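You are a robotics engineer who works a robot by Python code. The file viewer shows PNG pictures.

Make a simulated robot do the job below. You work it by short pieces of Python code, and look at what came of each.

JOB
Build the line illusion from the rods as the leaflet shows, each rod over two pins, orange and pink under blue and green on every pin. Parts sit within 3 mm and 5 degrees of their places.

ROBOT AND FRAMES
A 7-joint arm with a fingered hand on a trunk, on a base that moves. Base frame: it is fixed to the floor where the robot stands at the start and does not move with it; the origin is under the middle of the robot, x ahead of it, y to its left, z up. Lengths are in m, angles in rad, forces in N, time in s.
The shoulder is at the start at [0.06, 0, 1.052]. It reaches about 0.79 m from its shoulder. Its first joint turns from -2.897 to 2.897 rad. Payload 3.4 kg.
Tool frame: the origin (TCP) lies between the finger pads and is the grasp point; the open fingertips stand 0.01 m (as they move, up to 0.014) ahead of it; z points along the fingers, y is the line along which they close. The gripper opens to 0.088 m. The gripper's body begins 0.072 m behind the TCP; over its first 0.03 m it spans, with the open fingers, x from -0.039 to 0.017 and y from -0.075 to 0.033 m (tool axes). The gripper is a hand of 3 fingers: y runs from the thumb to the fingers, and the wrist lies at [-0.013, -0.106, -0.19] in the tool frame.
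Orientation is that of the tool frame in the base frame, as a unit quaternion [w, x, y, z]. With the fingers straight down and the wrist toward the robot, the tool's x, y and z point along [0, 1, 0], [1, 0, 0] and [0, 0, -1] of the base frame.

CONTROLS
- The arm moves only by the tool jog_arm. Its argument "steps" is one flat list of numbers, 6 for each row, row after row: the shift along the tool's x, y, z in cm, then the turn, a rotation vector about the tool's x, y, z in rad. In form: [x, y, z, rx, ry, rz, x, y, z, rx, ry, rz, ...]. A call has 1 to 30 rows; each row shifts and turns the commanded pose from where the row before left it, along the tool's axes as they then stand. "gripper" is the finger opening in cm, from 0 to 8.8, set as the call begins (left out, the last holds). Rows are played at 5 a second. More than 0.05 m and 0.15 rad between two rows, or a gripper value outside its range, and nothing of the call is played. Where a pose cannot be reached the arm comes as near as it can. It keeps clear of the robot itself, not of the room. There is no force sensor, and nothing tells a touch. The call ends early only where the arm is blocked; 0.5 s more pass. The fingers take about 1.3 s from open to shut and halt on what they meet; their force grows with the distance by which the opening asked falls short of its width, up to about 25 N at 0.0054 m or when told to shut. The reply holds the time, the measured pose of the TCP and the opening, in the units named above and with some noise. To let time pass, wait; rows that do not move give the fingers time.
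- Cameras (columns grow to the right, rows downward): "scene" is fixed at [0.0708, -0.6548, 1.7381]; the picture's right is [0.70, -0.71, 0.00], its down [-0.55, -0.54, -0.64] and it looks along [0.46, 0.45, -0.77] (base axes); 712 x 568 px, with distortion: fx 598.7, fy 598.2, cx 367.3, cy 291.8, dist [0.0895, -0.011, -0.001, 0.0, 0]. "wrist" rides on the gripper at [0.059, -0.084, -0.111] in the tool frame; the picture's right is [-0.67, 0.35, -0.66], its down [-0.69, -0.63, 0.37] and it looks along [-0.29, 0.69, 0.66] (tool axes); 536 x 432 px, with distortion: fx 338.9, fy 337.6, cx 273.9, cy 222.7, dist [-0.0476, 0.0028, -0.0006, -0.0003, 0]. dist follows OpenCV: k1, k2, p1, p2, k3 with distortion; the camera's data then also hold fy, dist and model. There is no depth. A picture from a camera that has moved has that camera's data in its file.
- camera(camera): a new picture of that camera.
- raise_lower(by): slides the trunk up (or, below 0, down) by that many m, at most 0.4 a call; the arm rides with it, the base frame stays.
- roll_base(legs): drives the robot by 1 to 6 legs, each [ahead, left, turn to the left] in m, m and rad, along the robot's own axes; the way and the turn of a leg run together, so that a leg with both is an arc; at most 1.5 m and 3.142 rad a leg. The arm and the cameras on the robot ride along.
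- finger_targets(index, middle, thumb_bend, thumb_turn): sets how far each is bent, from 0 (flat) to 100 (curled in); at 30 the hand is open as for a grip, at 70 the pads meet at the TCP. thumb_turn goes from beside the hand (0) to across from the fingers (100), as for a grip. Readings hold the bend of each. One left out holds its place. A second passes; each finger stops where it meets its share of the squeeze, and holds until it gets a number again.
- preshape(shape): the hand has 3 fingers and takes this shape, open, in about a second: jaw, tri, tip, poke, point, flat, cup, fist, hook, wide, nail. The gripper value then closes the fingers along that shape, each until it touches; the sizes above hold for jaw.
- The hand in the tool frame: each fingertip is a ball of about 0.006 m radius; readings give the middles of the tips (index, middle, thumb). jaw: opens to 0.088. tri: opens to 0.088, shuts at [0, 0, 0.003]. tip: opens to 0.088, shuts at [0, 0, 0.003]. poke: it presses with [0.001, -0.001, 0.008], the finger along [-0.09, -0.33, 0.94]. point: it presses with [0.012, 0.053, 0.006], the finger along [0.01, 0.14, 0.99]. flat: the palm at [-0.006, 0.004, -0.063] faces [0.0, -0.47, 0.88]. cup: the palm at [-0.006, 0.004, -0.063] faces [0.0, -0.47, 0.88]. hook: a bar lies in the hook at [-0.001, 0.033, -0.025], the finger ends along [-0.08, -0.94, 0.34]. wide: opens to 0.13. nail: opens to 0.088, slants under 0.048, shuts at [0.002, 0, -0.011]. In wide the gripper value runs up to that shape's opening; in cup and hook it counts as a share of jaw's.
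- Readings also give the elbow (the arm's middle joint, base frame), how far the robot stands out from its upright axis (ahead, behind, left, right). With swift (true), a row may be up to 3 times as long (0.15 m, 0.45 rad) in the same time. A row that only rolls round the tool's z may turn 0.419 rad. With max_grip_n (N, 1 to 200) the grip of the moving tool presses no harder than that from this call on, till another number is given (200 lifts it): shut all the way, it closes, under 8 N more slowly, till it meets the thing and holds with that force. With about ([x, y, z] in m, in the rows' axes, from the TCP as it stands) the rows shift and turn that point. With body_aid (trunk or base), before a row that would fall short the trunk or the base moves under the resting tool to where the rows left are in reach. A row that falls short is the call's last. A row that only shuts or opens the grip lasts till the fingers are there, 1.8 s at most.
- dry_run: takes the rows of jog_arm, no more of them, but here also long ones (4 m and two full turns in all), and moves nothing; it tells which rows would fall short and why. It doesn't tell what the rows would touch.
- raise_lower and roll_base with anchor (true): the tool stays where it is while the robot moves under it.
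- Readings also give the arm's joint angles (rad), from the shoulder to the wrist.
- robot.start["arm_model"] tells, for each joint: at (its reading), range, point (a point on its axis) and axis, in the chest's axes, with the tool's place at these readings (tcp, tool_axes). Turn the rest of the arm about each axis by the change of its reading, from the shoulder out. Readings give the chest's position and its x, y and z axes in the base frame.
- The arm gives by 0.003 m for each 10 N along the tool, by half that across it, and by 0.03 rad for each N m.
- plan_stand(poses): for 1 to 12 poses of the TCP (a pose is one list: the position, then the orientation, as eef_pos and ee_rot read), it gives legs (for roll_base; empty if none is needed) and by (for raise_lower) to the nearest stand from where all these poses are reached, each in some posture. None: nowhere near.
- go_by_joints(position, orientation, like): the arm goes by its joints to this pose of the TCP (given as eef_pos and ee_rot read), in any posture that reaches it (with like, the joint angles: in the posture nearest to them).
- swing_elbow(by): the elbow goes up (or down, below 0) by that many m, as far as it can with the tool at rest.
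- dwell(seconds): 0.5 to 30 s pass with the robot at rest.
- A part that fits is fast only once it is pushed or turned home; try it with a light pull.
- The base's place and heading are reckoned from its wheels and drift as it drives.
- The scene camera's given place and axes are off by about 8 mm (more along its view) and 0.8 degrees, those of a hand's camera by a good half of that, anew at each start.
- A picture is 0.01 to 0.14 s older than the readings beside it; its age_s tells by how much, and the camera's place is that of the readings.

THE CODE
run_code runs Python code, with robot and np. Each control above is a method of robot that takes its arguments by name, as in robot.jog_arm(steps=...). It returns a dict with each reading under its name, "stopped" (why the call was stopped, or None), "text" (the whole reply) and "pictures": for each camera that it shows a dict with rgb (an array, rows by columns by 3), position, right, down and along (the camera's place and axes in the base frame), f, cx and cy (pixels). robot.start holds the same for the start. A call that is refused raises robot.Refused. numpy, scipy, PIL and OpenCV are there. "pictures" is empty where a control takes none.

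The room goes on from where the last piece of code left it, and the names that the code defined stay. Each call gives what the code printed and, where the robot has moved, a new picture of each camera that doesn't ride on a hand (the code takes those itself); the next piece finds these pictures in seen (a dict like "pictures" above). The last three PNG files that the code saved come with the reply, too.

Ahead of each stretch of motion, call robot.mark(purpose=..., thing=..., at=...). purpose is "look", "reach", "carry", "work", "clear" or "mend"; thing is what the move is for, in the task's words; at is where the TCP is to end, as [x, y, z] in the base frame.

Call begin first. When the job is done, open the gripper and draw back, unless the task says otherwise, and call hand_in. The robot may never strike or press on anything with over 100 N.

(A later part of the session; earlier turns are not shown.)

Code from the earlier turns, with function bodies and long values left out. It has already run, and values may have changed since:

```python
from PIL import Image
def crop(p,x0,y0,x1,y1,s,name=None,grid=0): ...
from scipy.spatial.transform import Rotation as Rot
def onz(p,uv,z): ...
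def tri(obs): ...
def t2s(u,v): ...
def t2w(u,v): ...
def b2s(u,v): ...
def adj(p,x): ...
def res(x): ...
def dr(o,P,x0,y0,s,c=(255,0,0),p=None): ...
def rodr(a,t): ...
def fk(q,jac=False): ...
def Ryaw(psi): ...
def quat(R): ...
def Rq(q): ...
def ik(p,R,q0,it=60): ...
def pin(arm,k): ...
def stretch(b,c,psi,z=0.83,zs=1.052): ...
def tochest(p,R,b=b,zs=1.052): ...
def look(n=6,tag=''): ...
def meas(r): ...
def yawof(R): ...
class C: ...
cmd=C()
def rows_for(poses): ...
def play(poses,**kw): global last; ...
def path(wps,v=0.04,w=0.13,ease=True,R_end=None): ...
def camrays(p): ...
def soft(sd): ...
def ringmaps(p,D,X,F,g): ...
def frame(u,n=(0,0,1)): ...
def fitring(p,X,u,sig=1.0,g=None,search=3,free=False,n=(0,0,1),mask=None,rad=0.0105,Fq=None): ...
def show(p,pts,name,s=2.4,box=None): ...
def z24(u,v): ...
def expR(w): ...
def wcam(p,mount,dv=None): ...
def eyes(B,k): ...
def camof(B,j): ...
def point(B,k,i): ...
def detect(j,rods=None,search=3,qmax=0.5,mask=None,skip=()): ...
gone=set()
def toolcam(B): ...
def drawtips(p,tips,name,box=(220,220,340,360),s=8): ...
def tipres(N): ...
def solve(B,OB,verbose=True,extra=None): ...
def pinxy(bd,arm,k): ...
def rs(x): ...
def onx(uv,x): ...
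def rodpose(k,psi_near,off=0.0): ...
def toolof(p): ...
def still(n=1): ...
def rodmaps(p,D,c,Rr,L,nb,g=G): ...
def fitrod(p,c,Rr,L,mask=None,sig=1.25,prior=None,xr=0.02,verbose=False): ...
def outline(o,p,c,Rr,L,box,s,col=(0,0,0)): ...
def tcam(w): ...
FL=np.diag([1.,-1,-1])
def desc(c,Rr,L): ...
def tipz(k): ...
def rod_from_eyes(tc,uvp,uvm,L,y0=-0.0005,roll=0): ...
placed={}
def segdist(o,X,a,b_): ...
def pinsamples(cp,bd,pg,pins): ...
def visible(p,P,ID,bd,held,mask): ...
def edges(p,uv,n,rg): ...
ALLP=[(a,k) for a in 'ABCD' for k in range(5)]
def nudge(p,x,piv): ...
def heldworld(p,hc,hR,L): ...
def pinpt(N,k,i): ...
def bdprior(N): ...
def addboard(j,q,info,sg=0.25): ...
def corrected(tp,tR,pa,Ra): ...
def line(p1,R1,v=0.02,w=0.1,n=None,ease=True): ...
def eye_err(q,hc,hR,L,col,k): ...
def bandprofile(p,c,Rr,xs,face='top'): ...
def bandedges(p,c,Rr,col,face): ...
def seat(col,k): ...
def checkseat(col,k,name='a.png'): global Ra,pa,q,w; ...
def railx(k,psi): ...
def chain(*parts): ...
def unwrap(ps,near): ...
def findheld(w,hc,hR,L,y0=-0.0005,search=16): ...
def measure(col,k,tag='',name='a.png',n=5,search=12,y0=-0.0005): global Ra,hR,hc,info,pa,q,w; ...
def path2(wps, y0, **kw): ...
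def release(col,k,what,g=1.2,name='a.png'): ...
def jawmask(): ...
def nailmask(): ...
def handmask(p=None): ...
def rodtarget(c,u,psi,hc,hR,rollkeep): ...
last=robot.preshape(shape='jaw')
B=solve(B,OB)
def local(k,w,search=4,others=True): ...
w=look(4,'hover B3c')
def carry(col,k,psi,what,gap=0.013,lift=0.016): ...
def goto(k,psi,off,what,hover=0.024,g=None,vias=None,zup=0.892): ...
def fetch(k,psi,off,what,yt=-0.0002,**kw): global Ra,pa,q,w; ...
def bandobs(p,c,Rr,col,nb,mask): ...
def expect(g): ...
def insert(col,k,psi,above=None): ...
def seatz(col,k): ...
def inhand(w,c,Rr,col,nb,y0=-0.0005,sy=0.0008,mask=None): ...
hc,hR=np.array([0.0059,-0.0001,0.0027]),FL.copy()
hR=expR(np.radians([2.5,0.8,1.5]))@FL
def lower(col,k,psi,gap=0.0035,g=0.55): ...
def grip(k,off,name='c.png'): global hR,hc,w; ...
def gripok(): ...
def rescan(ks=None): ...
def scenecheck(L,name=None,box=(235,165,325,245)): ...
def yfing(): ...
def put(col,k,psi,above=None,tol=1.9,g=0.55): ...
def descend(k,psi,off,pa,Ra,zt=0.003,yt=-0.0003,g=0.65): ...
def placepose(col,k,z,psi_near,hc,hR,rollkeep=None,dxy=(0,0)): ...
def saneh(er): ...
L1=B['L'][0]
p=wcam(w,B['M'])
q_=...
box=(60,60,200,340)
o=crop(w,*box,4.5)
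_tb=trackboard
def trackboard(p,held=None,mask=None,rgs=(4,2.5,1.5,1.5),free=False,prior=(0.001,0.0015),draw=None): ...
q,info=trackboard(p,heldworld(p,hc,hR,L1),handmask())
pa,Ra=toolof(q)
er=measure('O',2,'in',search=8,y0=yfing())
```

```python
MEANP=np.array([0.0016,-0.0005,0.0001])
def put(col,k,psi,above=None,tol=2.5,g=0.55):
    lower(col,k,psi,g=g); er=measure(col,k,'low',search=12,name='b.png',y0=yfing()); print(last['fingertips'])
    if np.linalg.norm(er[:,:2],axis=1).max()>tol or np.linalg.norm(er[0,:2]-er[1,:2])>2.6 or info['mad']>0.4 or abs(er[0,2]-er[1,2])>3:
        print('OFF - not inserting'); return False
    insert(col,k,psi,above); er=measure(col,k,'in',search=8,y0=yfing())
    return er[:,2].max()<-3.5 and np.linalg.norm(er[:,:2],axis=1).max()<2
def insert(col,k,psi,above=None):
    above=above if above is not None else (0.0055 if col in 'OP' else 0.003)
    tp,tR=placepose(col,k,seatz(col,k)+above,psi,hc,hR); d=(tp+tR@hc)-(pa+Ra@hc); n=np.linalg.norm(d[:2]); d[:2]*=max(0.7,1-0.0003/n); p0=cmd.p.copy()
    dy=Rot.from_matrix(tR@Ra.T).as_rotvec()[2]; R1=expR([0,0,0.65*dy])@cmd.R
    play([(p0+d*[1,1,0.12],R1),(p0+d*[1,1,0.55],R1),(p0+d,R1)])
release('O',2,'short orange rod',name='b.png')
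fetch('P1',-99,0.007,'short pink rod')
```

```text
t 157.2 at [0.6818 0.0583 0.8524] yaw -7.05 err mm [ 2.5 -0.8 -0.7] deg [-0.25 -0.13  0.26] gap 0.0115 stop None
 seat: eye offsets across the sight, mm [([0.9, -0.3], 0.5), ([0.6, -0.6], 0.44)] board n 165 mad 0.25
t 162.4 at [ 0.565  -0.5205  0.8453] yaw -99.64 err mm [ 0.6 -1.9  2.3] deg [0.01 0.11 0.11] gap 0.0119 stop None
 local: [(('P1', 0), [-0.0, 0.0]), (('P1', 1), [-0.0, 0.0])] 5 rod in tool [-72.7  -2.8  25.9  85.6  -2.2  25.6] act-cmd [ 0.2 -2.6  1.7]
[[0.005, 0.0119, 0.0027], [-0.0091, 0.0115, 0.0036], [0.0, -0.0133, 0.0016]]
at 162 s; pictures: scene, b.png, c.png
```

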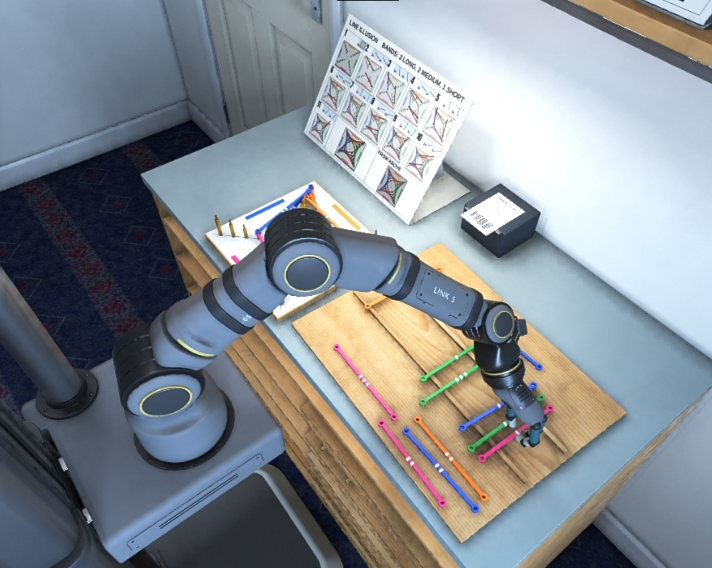

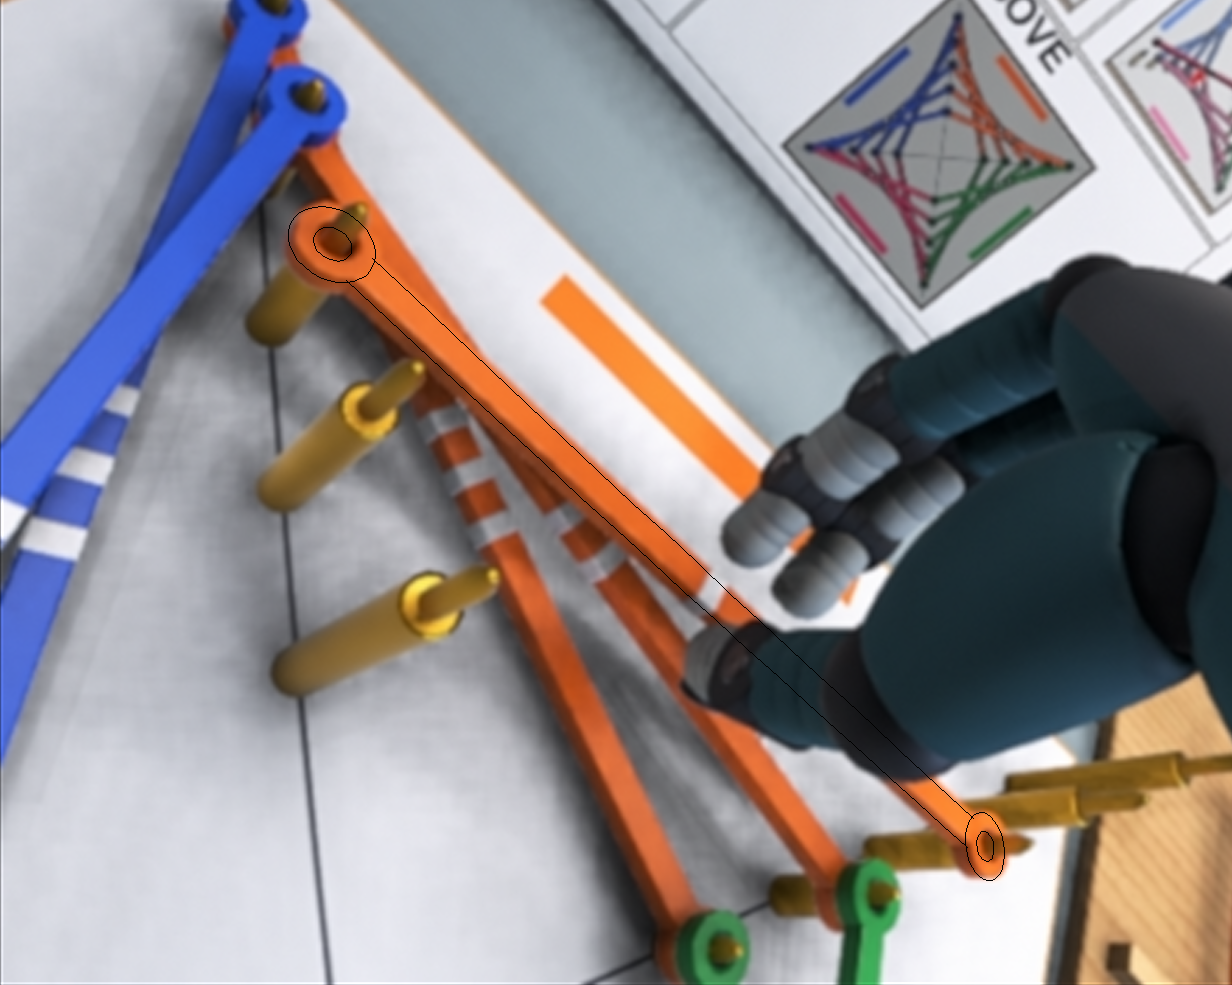

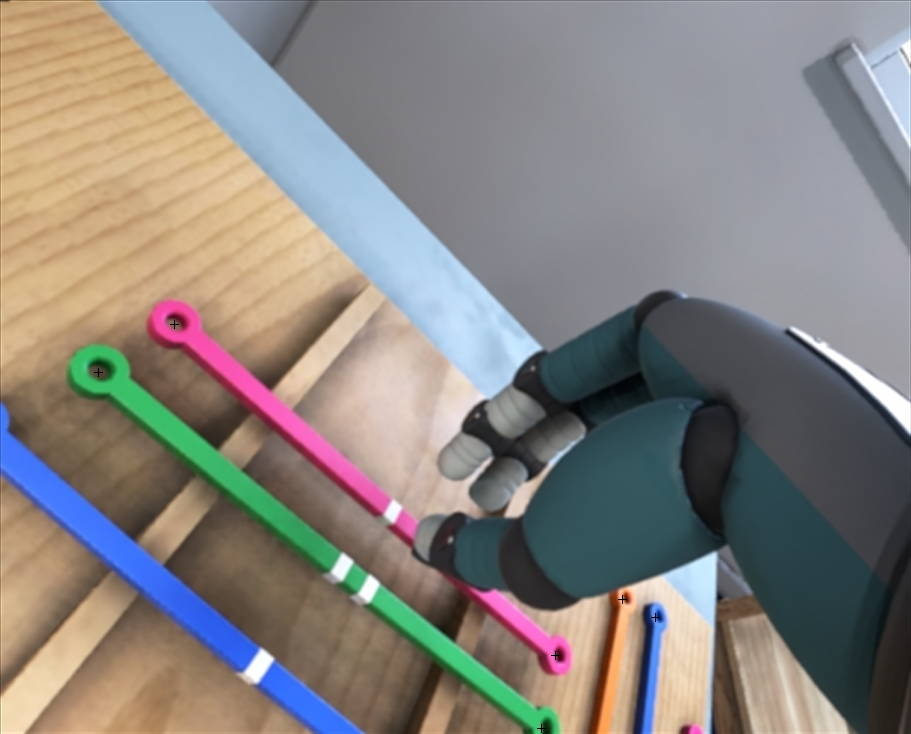

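```python
descend('P1',-99,0.007,pa,Ra,yt=-0.0016); grip('P1',0.007); gripok()
carry('P',2,-7,'short pink rod',gap=0.013); print(last['joint angles']); er=measure('P',2,'high',search=16,y0=yfing()); saneh(er)
print(put('P',2,-7))
```

```text
t 163.6 at [ 0.5656 -0.5193  0.8218] yaw -100.10 err mm [ 2.1 -1.   0.9] deg [ 0.01  0.1  -0.26] gap 0.0119 stop None
t 164.8 at [ 0.5656 -0.5194  0.8218] yaw -100.21 err mm [ 2.1 -1.1  0.9] deg [ 0.01  0.1  -0.38] gap 0.002 stop None
 grip: c [ 6.5 -1.4  1.6] roll/pitch/yaw [ 4.8   0.97 -2.41] ends [-72.6   1.9   3.   85.6  -4.7   0.1] {'q': [0.26, 0.19], 'bands': 1, 'res': [1.3, -0.8, -0.3], 'uv': [359.8, 374.4, 117.9, 165.5]} [[0.0035, 0.0061, 0.004], [-0.0104, 0.0072, 0.0031], [0.0002, -0.0068, 0.0018]]
t 170.2 at [0.5263 0.0763 0.8763] yaw -9.49 err mm [ 2.3 -0.9  1.7] deg [-0.15  0.03  0.05] gap 0.0005 stop None
[-0.689, 0.349, 0.25, 2.122, -1.21, 0.648, 1.927]
 hand: c [ 7.5 -0.9  1.5] roll/pitch/yaw [ 2.55  2.93 -0.63] ends [-71.5  -0.2   5.6  86.6  -1.7  -2.5] {'q': [0.49, 0.16], 'bands': 1, 'res': [-0.8, -0.7, 0.5], 'uv': [354.1, 377.2, 123.2, 156.5]}
 board: n 183 mad 0.21 x [-0.31 -0.93  0.43 -0.   -0.03  0.03] sd [0.06 0.05 0.13 0.05 0.05 0.02] A0A1A2A3A4C1C2C3D1D2D3
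 eye - tip (mm; z = gap): [[1.11, 1.49, 11.53], [5.97, 0.74, 16.33]]  act-cmd [2.9 0.2 0.9] [-0.13  0.07  0.02]
t 170.9 at [0.5243 0.0771 0.8666] yaw -7.70 err mm [3.  0.7 1.8] deg [ 0.09 -0.32  0.01] gap 0.0004 stop None
 hand: c [ 7.5 -1.   1.5] roll/pitch/yaw [ 2.48  2.98 -0.62] ends [-71.6  -0.2   5.6  86.6  -1.7  -2.7] {'q': [0.46, 0.3], 'bands': 1, 'res': [0.5, -0.7, -0.1], 'uv': [354.2, 377.3, 123.4, 156.4]}
 board: n 182 mad 0.19 x [ 0.15 -1.05  0.79 -0.01  0.   -0.05] sd [0.05 0.04 0.15 0.05 0.05 0.02] A0A1A2A3A4C1C2D0D1D2D3
 eye - tip (mm; z = gap): [[0.32, -0.26, 3.74], [0.46, -0.27, 4.01]]  act-cmd [ 2.7 -0.3  0.9] [-0.05 -0.19 -0.07]
[[0.0061, 0.0055, 0.0036], [-0.0089, 0.0066, 0.0037], [0.0013, -0.0063, 0.003]]
t 171.9 at [0.5238 0.0761 0.8538] yaw -7.78 err mm [ 2.8 -0.5  1.6] deg [ 0.09 -0.32 -0.11] gap 0.0004 stop None
 hand: c [ 7.5 -1.   1.3] roll/pitch/yaw [ 1.62  3.39 -0.84] ends [-71.5   0.1   6.   86.6  -2.1  -3.4] {'q': [0.44, 0.39], 'bands': 1, 'res': [1.3, -0.8, -0.3], 'uv': [353.6, 376.8, 123.5, 156.0]}
 board: n 156 mad 0.19 x [-0.75 -0.34  2.12 -0.02  0.05  0.02] sd [0.06 0.04 0.12 0.05 0.04 0.02] A1A2A3A4C1C2D0D1D2D3
 eye - tip (mm; z = gap): [[0.42, -0.79, -8.74], [-0.01, -0.74, -7.38]]  act-cmd [ 2.9 -1.1  1.5] [-0.06 -0.14 -0.13]
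True
at 172 s; pictures: scene, c.png, b.png, a.png
```

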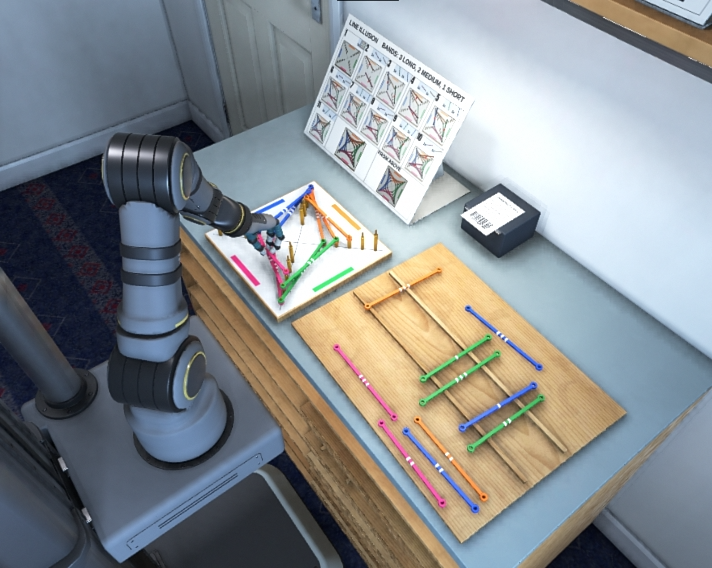

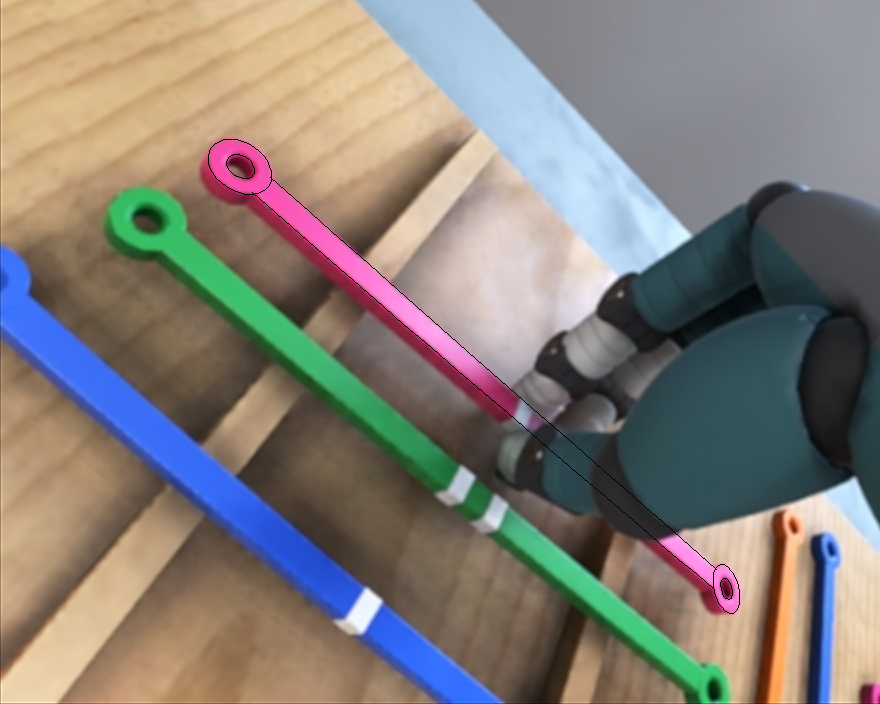

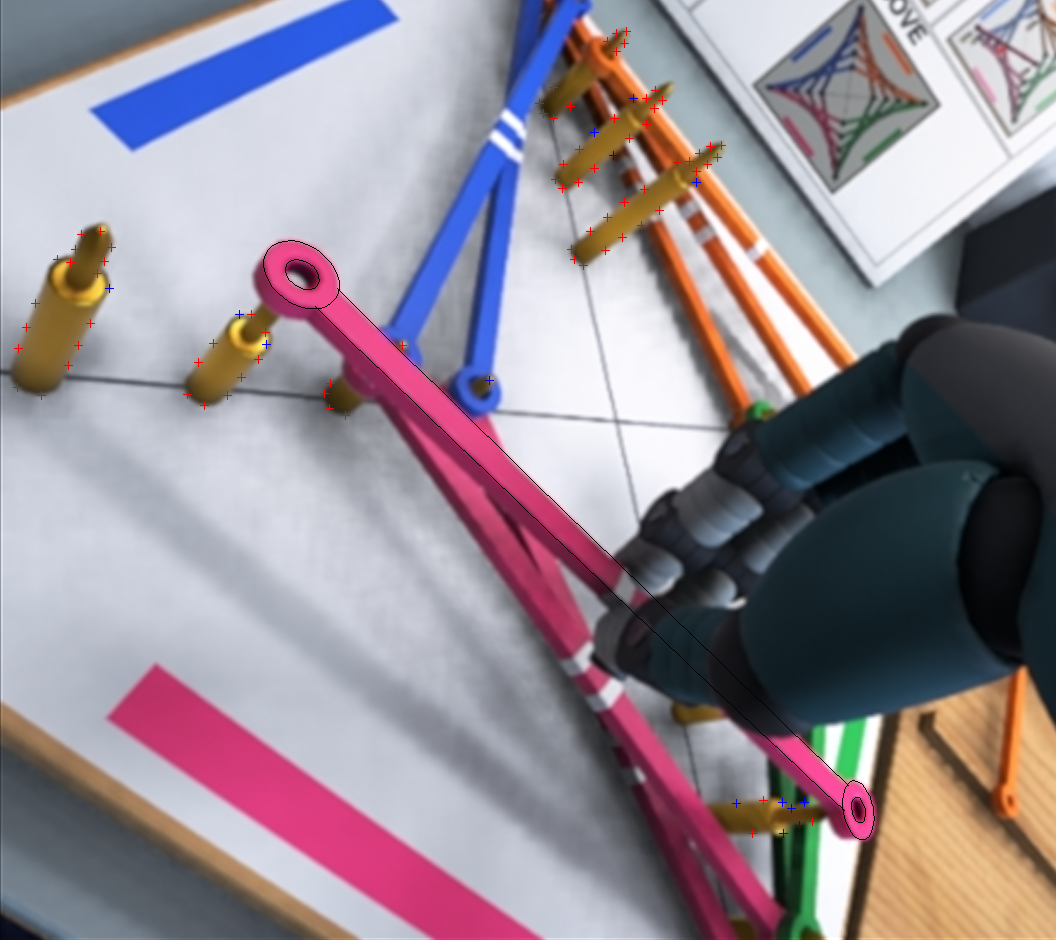

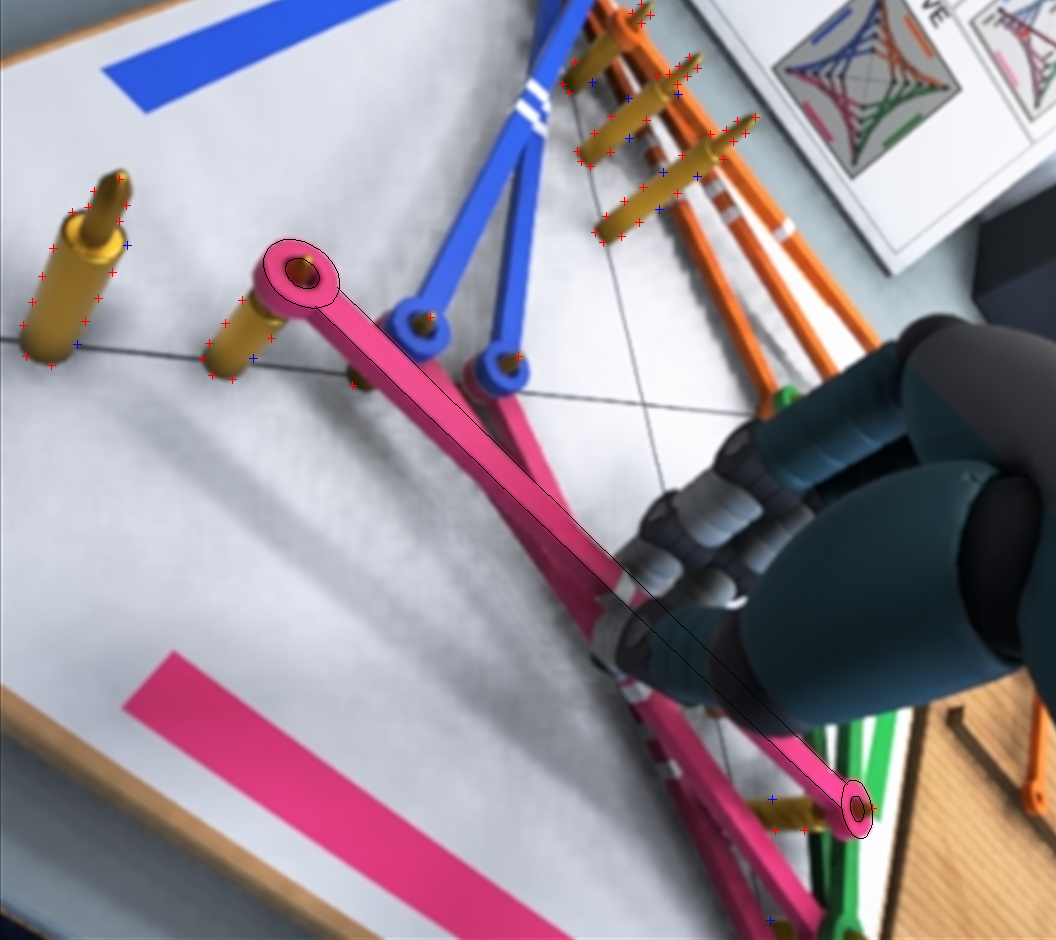

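```python
MEANP=np.array([0.0020,-0.0006,0.0006])
release('P',2,'short pink rod',name='b.png')
fetch('G1',-99,0.007,'short green rod')
```

```text
t 173.3 at [0.5242 0.0763 0.8533] yaw -7.78 err mm [ 3.2 -0.3  1.1] deg [ 0.09 -0.32 -0.11] gap 0.009 stop None
 seat: eye offsets across the sight, mm [([0.9, -0.3], 0.43), ([0.6, -0.2], 0.49)] board n 163 mad 0.19
t 177.6 at [ 0.6088 -0.3527  0.8434] yaw -99.64 err mm [-0.5  0.2  0.4] deg [-0.22  0.13  0.18] gap 0.009 stop None
 local: [(('G1', 0), [-0.0, -0.0]), (('G1', 1), [-0.0, 0.0])] 10 rod in tool [-70.7  -0.2  23.3  87.7   0.2  23.1] act-cmd [-1.5  0.3 -0.8]
[[0.0048, 0.0124, 0.0042], [-0.0088, 0.0122, 0.0045], [-0.0001, -0.013, 0.0029]]
at 178 s; pictures: scene, b.png, c.png
```

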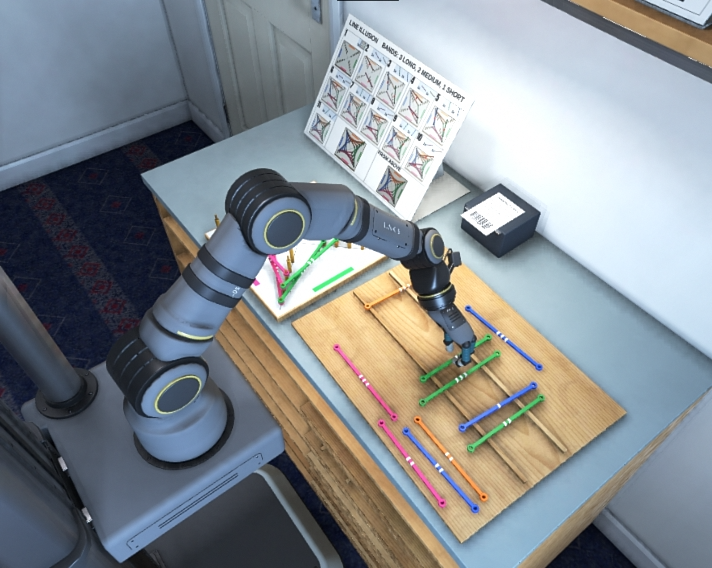

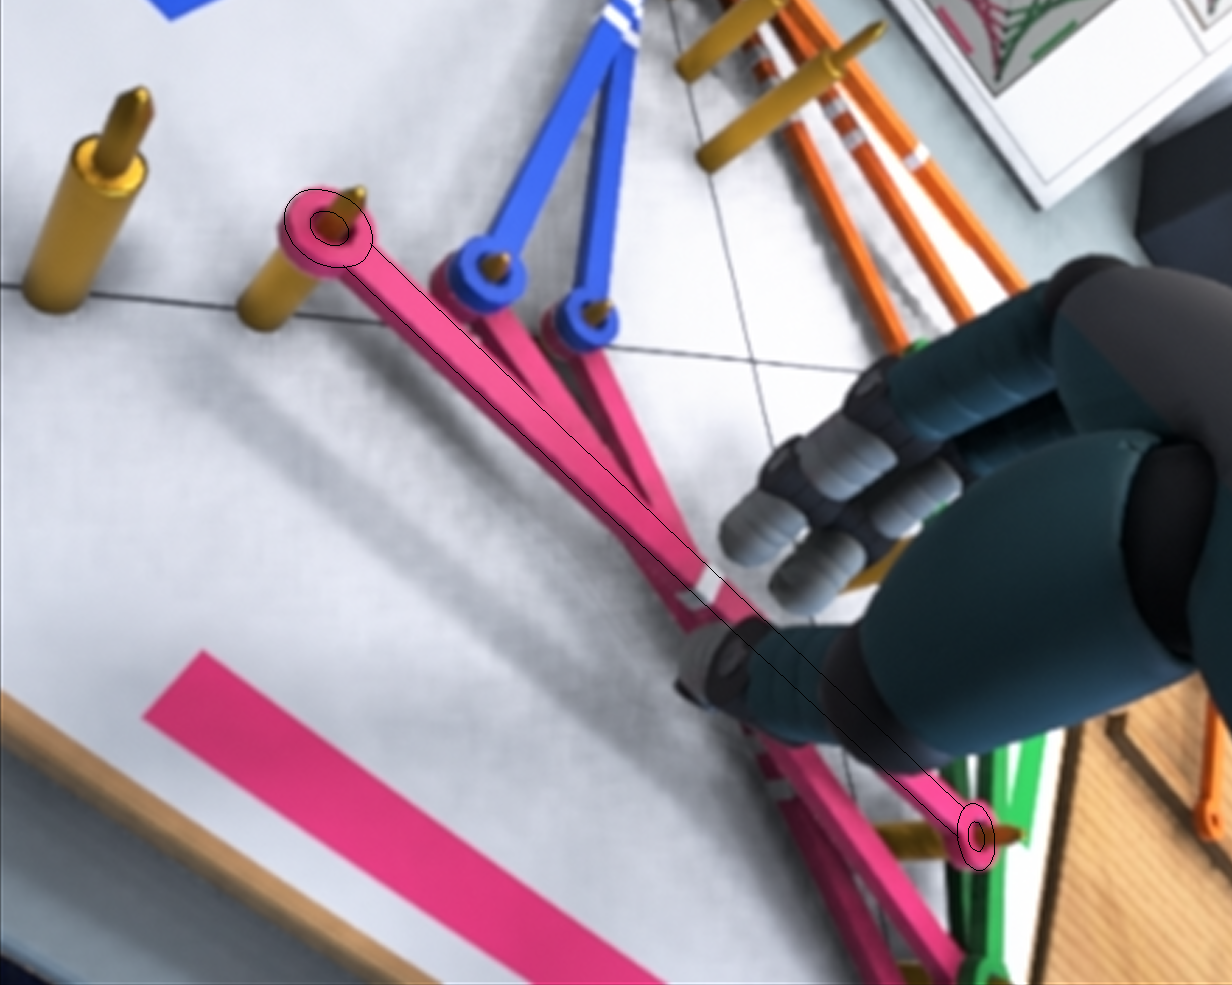

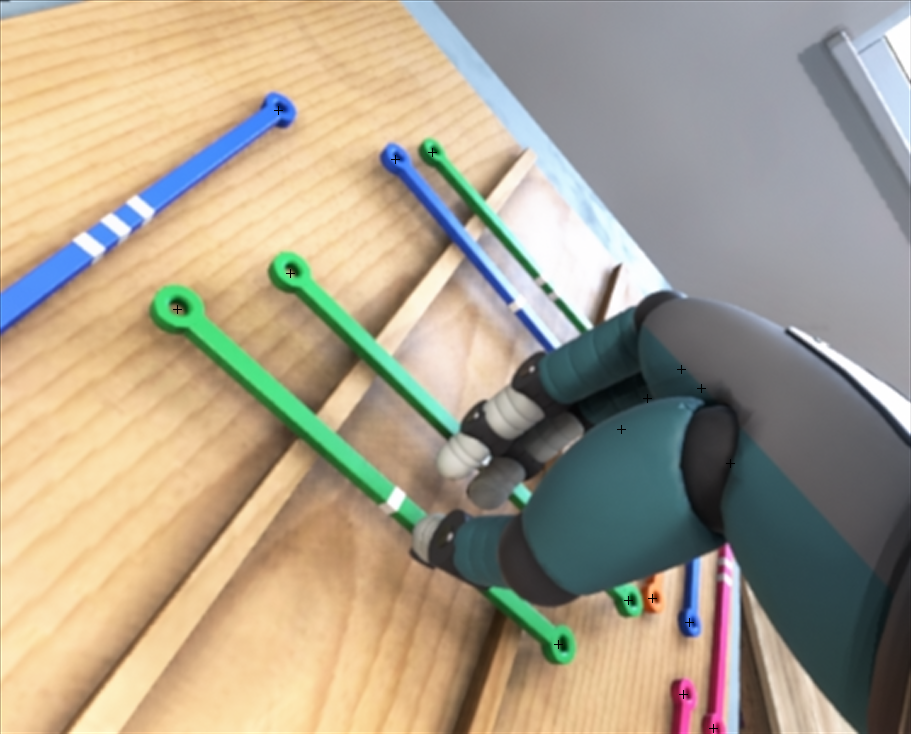

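```python
MEANP=np.array([0.0012,-0.0005,0.0003])
descend('G1',-99,0.007,pa,Ra,g=0.75); grip('G1',0.007); gripok()
carry('G',2,-97,'short green rod',gap=0.013); print(last['joint angles']); er=measure('G',2,'high',search=16,y0=yfing()); saneh(er)
print(put('G',2,-97,g=0.65))
```

```text
t 178.8 at [ 0.6111 -0.3516  0.8226] yaw -100.10 err mm [1.1 1.7 0.1] deg [-0.22  0.11 -0.2 ] gap 0.009 stop None
t 179.9 at [ 0.6111 -0.3513  0.8223] yaw -100.10 err mm [ 1.1  2.  -0.2] deg [-0.22  0.11 -0.2 ] gap 0.0 stop None
 grip: c [ 5.3 -1.1  3.2] roll/pitch/yaw [ 3.78  0.16 -4.44] ends [-73.7   5.    3.7  84.2  -7.2   2.8] {'q': [0.2, 0.14], 'bands': 1, 'res': [0.7, -0.2, -0.3], 'uv': [361.1, 370.3, 114.1, 174.8]} [[0.0049, 0.0056, 0.0031], [-0.0101, 0.0085, 0.0031], [0.0004, -0.0064, 0.003]]
t 184.0 at [ 0.5897 -0.0042  0.8747] yaw -101.48 err mm [ 2.7  0.5 -1.5] deg [-0.03 -0.08  0.13] gap 0.0 stop None
[-0.642, 0.806, 0.065, 1.34, -0.494, 1.494, 2.496]
 hand: c [ 5.5 -1.2  3.5] roll/pitch/yaw [ 4.21 -0.7  -3.52] ends [-73.5   3.7   2.7  84.5  -6.1   4.3] {'q': [0.5, 0.29], 'bands': 1, 'res': [-1.6, -0.8, 0.6], 'uv': [361.9, 372.1, 114.1, 174.4]}
 board: n 178 mad 0.28 x [-0.16  1.24  0.59 -0.08 -0.07 -0.1 ] sd [0.06 0.05 0.07 0.06 0.04 0.03] B0B1B2B3B4C0C1C2C3C4
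 eye - tip (mm; z = gap): [[1.74, 1.39, 14.01], [1.44, -0.75, 11.44]]  act-cmd [ 1.3  0.3 -0. ] [0.04 0.05 0.1 ]
t 184.8 at [ 0.5868 -0.005   0.8669] yaw -101.02 err mm [ 1.4 -0.2  0.1] deg [ 0.2   0.24 -0.27] gap 0.0 stop None
 hand: c [ 5.9 -1.   3.7] roll/pitch/yaw [ 4.3  -1.44 -2.35] ends [-73.2   2.4   1.8  85.   -4.3   5.6] {'q': [0.62, 0.36], 'bands': 1, 'res': [-1.5, -0.6, 0.5], 'uv': [362.4, 373.9, 115.1, 172.7]}
 board: n 171 mad 0.23 x [-0.17  1.54  0.98 -0.05 -0.03 -0.07] sd [0.05 0.04 0.06 0.06 0.04 0.03] B0B1B2B3B4C0C1C2C3C4
 eye - tip (mm; z = gap): [[0.04, 0.93, 4.8], [-0.53, -3.05, 2.1]]  act-cmd [ 0.7 -0.7  0.3] [ 0.1   0.21 -0.29]
[[0.0049, 0.0056, 0.0031], [-0.0085, 0.0073, 0.0033], [0.0004, -0.0064, 0.003]]
OFF - not inserting
False
at 185 s; pictures: scene, c.png, a.png, b.png
```

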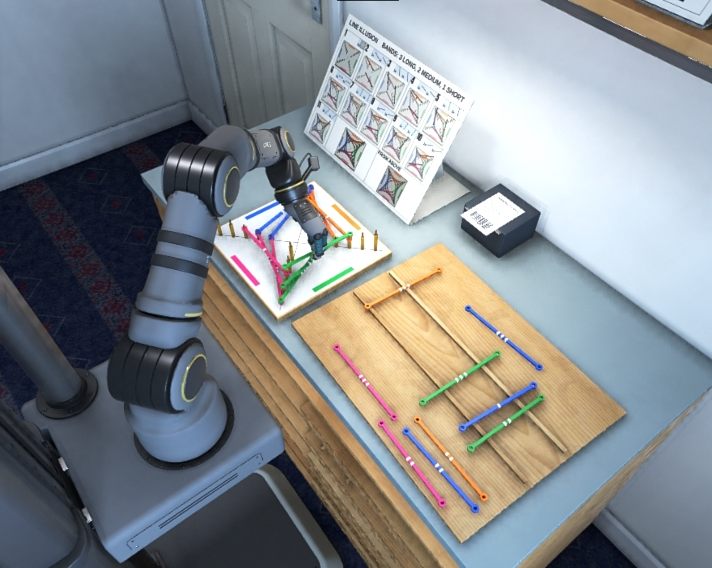

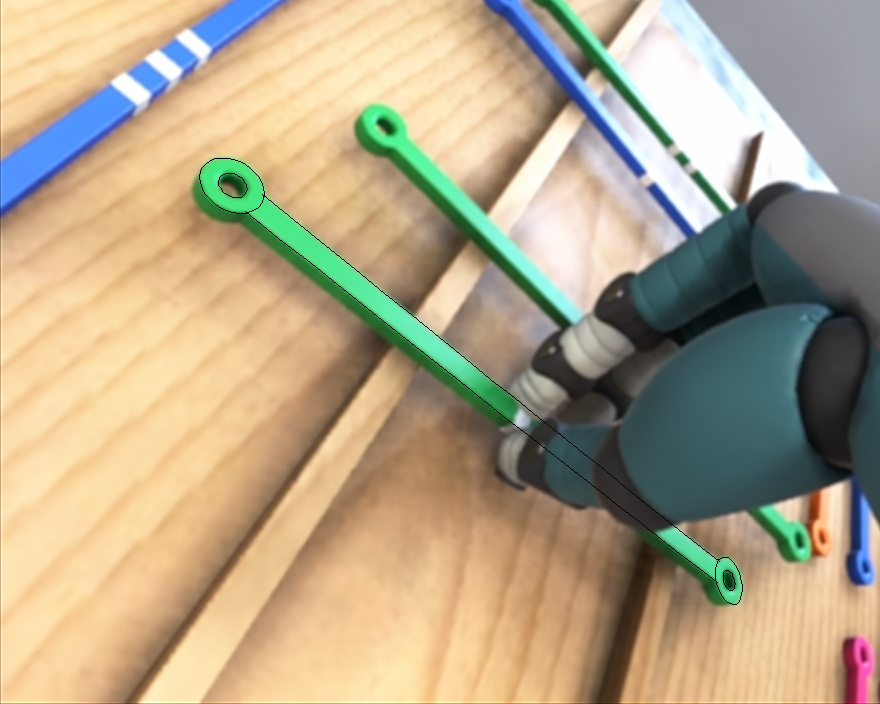

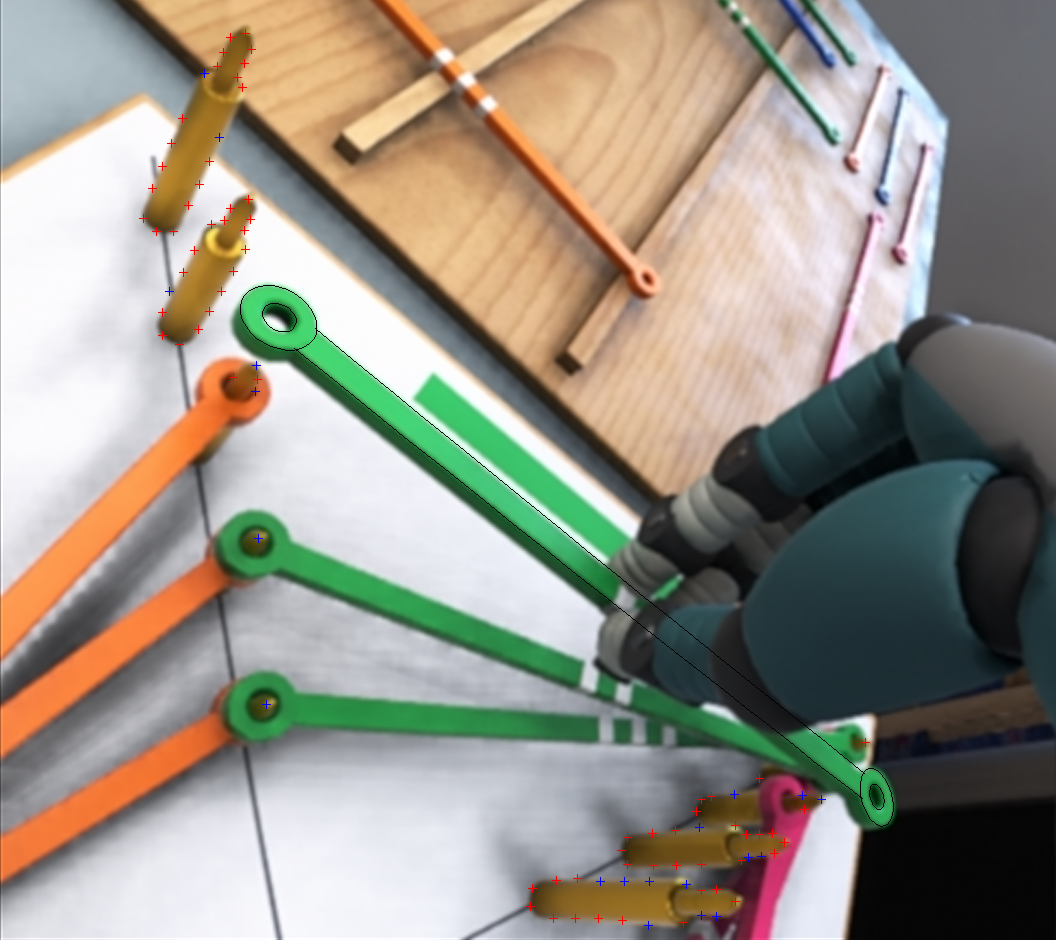

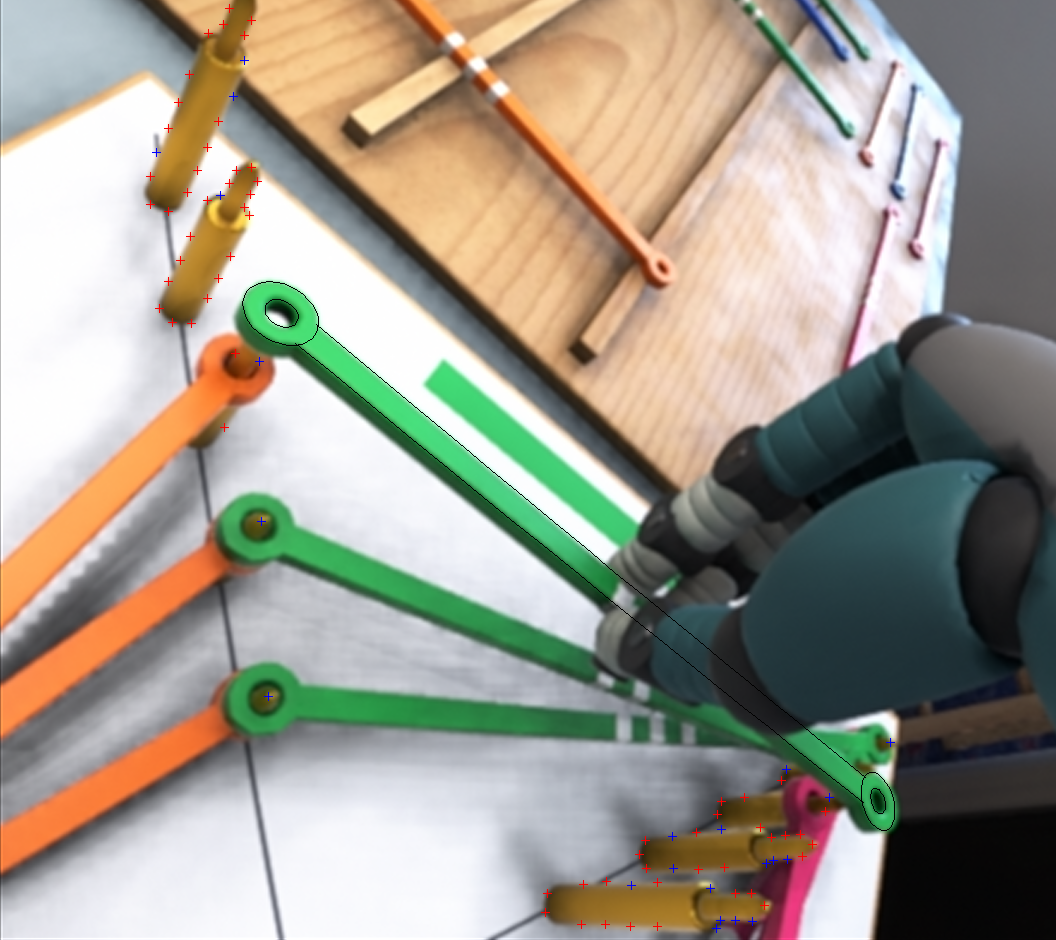

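```python
print(put('G',2,-97,g=0.75))
```

```text
t 185.4 at [ 0.5883 -0.0038  0.8664] yaw -99.53 err mm [ 2.9  0.1 -0.3] deg [-0.2   0.04 -0.19] gap 0.0 stop None
 hand: c [ 6.  -1.1  3.6] roll/pitch/yaw [ 4.33 -1.42 -2.25] ends [-73.2   2.1   1.7  85.1  -4.2   5.4] {'q': [0.43, 0.39], 'bands': 1, 'res': [-1.7, -0.7, 0.5], 'uv': [362.5, 374.3, 115.2, 172.4]}
 board: n 159 mad 0.21 x [-0.54  1.52  0.54  0.13  0.01 -0.1 ] sd [0.05 0.04 0.07 0.06 0.04 0.03] B0B1B2B3B4C0C1C2C3C4
 eye - tip (mm; z = gap): [[0.06, -0.43, 3.61], [0.07, -0.36, 3.73]]  act-cmd [ 0.8 -1.2  0.3] [ 0.05  0.14 -0.11]
[[0.0049, 0.0056, 0.0031], [-0.0085, 0.0073, 0.0033], [0.0004, -0.0064, 0.003]]
t 186.5 at [ 0.5872 -0.0045  0.8558] yaw -99.53 err mm [ 1.8 -0.9 -0.3] deg [-0.2   0.04 -0.17] gap 0.0 stop None
 hand: c [ 5.6 -1.   3.4] roll/pitch/yaw [ 4.37 -1.02 -2.37] ends [-73.5   2.3   2.1  84.7  -4.4   4.6] {'q': [0.48, 0.43], 'bands': 1, 'res': [-1.4, -0.7, 0.6], 'uv': [362.4, 374.5, 116.4, 172.3]}
 board: n 159 mad 0.19 x [-0.53  2.32  0.69 -0.1   0.01 -0.08] sd [0.05 0.03 0.06 0.05 0.04 0.04] B0B1B2B3B4C0C1C2C3C4
 eye - tip (mm; z = gap): [[0.45, 0.37, -8.41], [0.49, 0.7, -6.86]]  act-cmd [ 1.7 -0.6 -0.5] [-0.26  0.06 -0.11]
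True
at 186 s; pictures: scene, b.png, a.png
```

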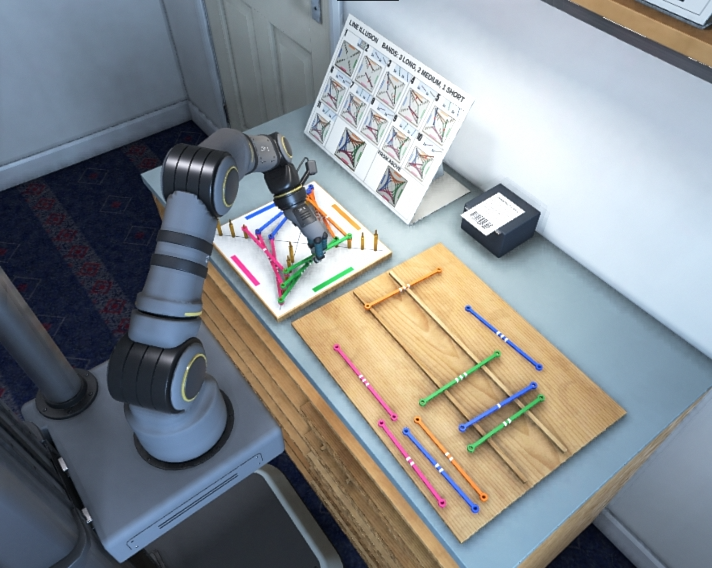

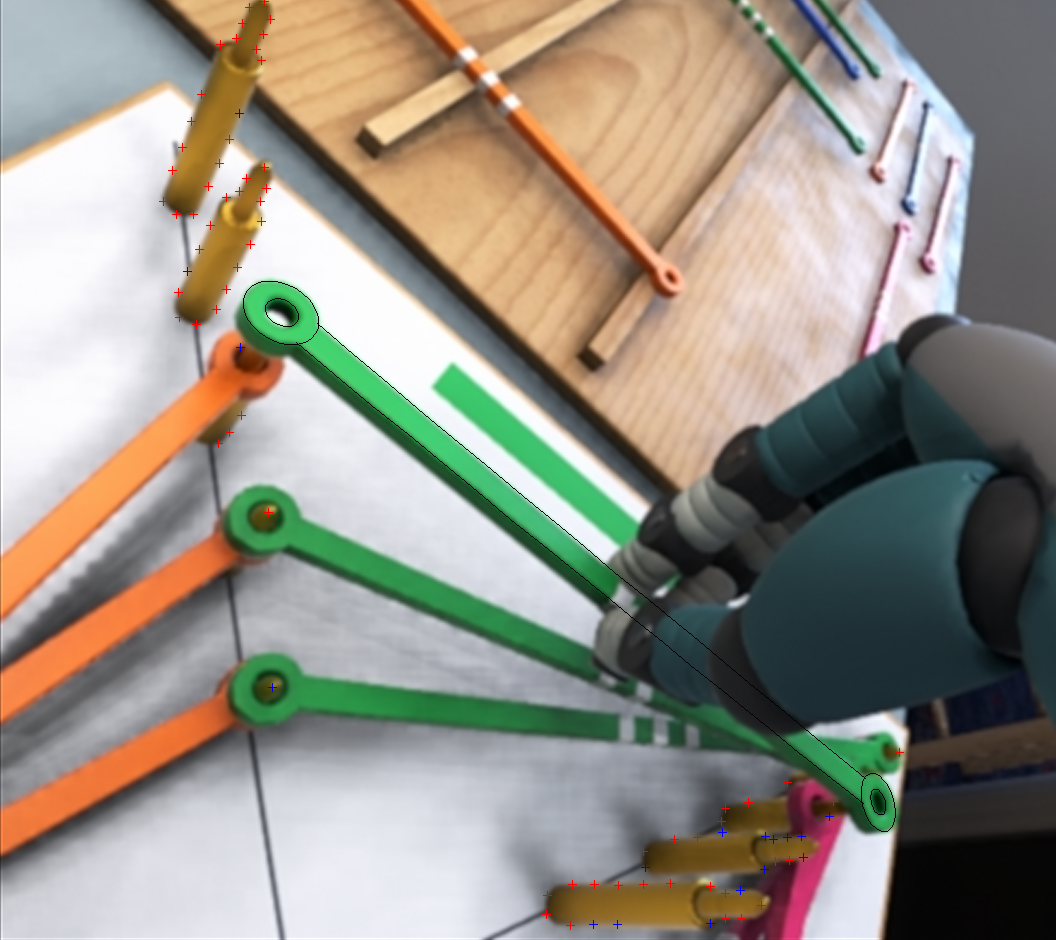

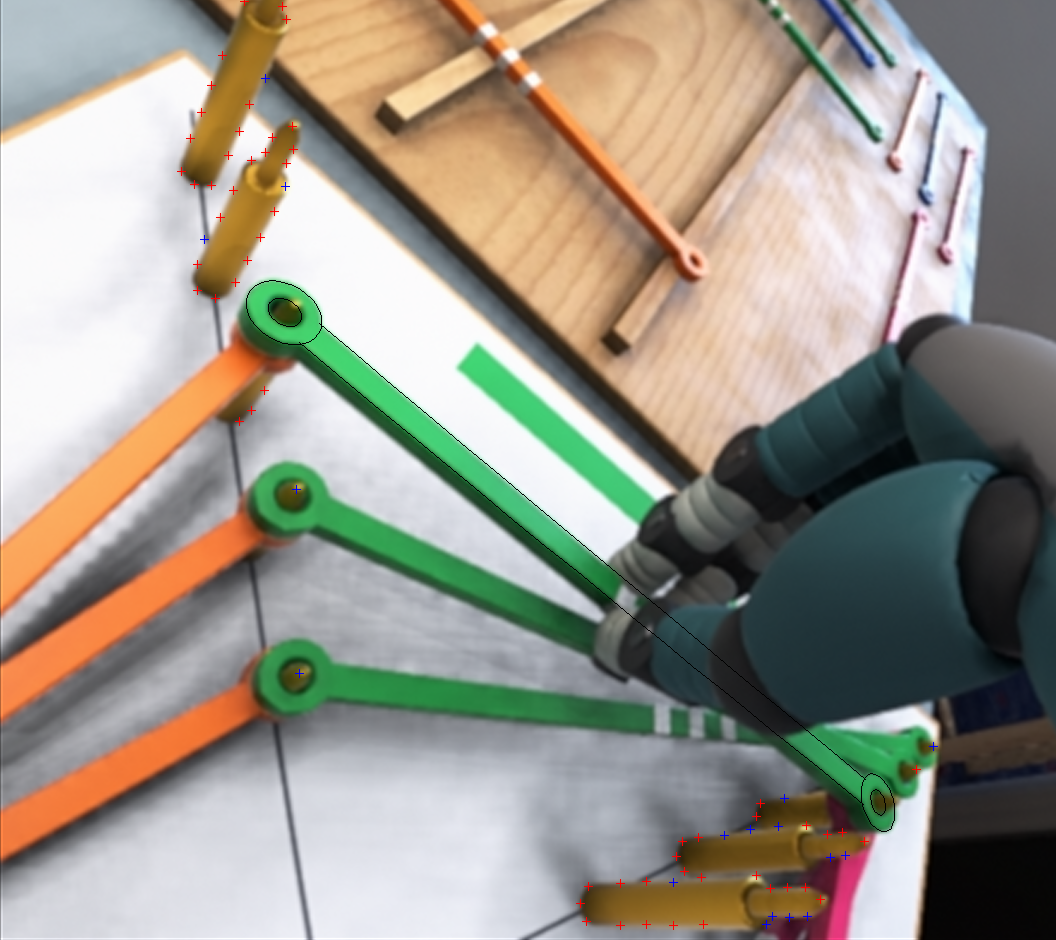

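```python
release('G',2,'short green rod',name='b.png')
import inspect
print(placed, gone)
```

```text
t 187.9 at [ 0.587  -0.0042  0.856 ] yaw -99.53 err mm [ 1.6 -0.6 -0.1] deg [-0.2   0.04 -0.17] gap 0.0146 stop None
 seat: eye offsets across the sight, mm [([-0.2, -0.8], 0.48), ([0.7, -1.0], 0.49)] board n 161 mad 0.19
{('O', 0): array([[0.7356, 0.1765, 0.8238],
       [0.6372, 0.0294, 0.8238]]), ('P', 0): array([[ 0.4697, -0.0289,  0.8245],
       [ 0.568 ,  0.1183,  0.8245]]), ('B', 0): array([[0.5679, 0.1182, 0.8285],
       [0.7349, 0.177 , 0.8285]]), ('G', 0): array([[ 0.6366,  0.0297,  0.8289],
       [ 0.4695, -0.0291,  0.8289]]), ('O', 1): array([[0.7128, 0.1598, 0.8351],
       [0.6537, 0.0076, 0.8351]]), ('P', 1): array([[ 0.4917, -0.0119,  0.8351],
       [ 0.5507,  0.1403,  0.8351]]), ('B', 1): array([[0.5507, 0.1403, 0.8394],
       [0.7128, 0.1598, 0.8394]]), ('G', 1): array([[ 0.6537,  0.0076,  0.8394],
       [ 0.4917, -0.0119,  0.8394]]), ('O', 2): array([[ 0.6907,  0.1426,  0.8457],
       [ 0.6709, -0.0145,  0.8457]]), ('P', 2): array([[0.5138, 0.0053, 0.8457],
       [0.5335, 0.1624, 0.8457]]), ('G', 2): array([[ 0.6709, -0.0145,  0.85  ],
       [ 0.5138,  0.0053,  0.85  ]])} {'O1', 'O3b', 'G2a', 'B3c', 'P3a', 'B2a', 'G1', 'P2a', 'G3b', 'O2a', 'B3b', 'P1'}
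at 188 s; pictures: scene, b.png
```

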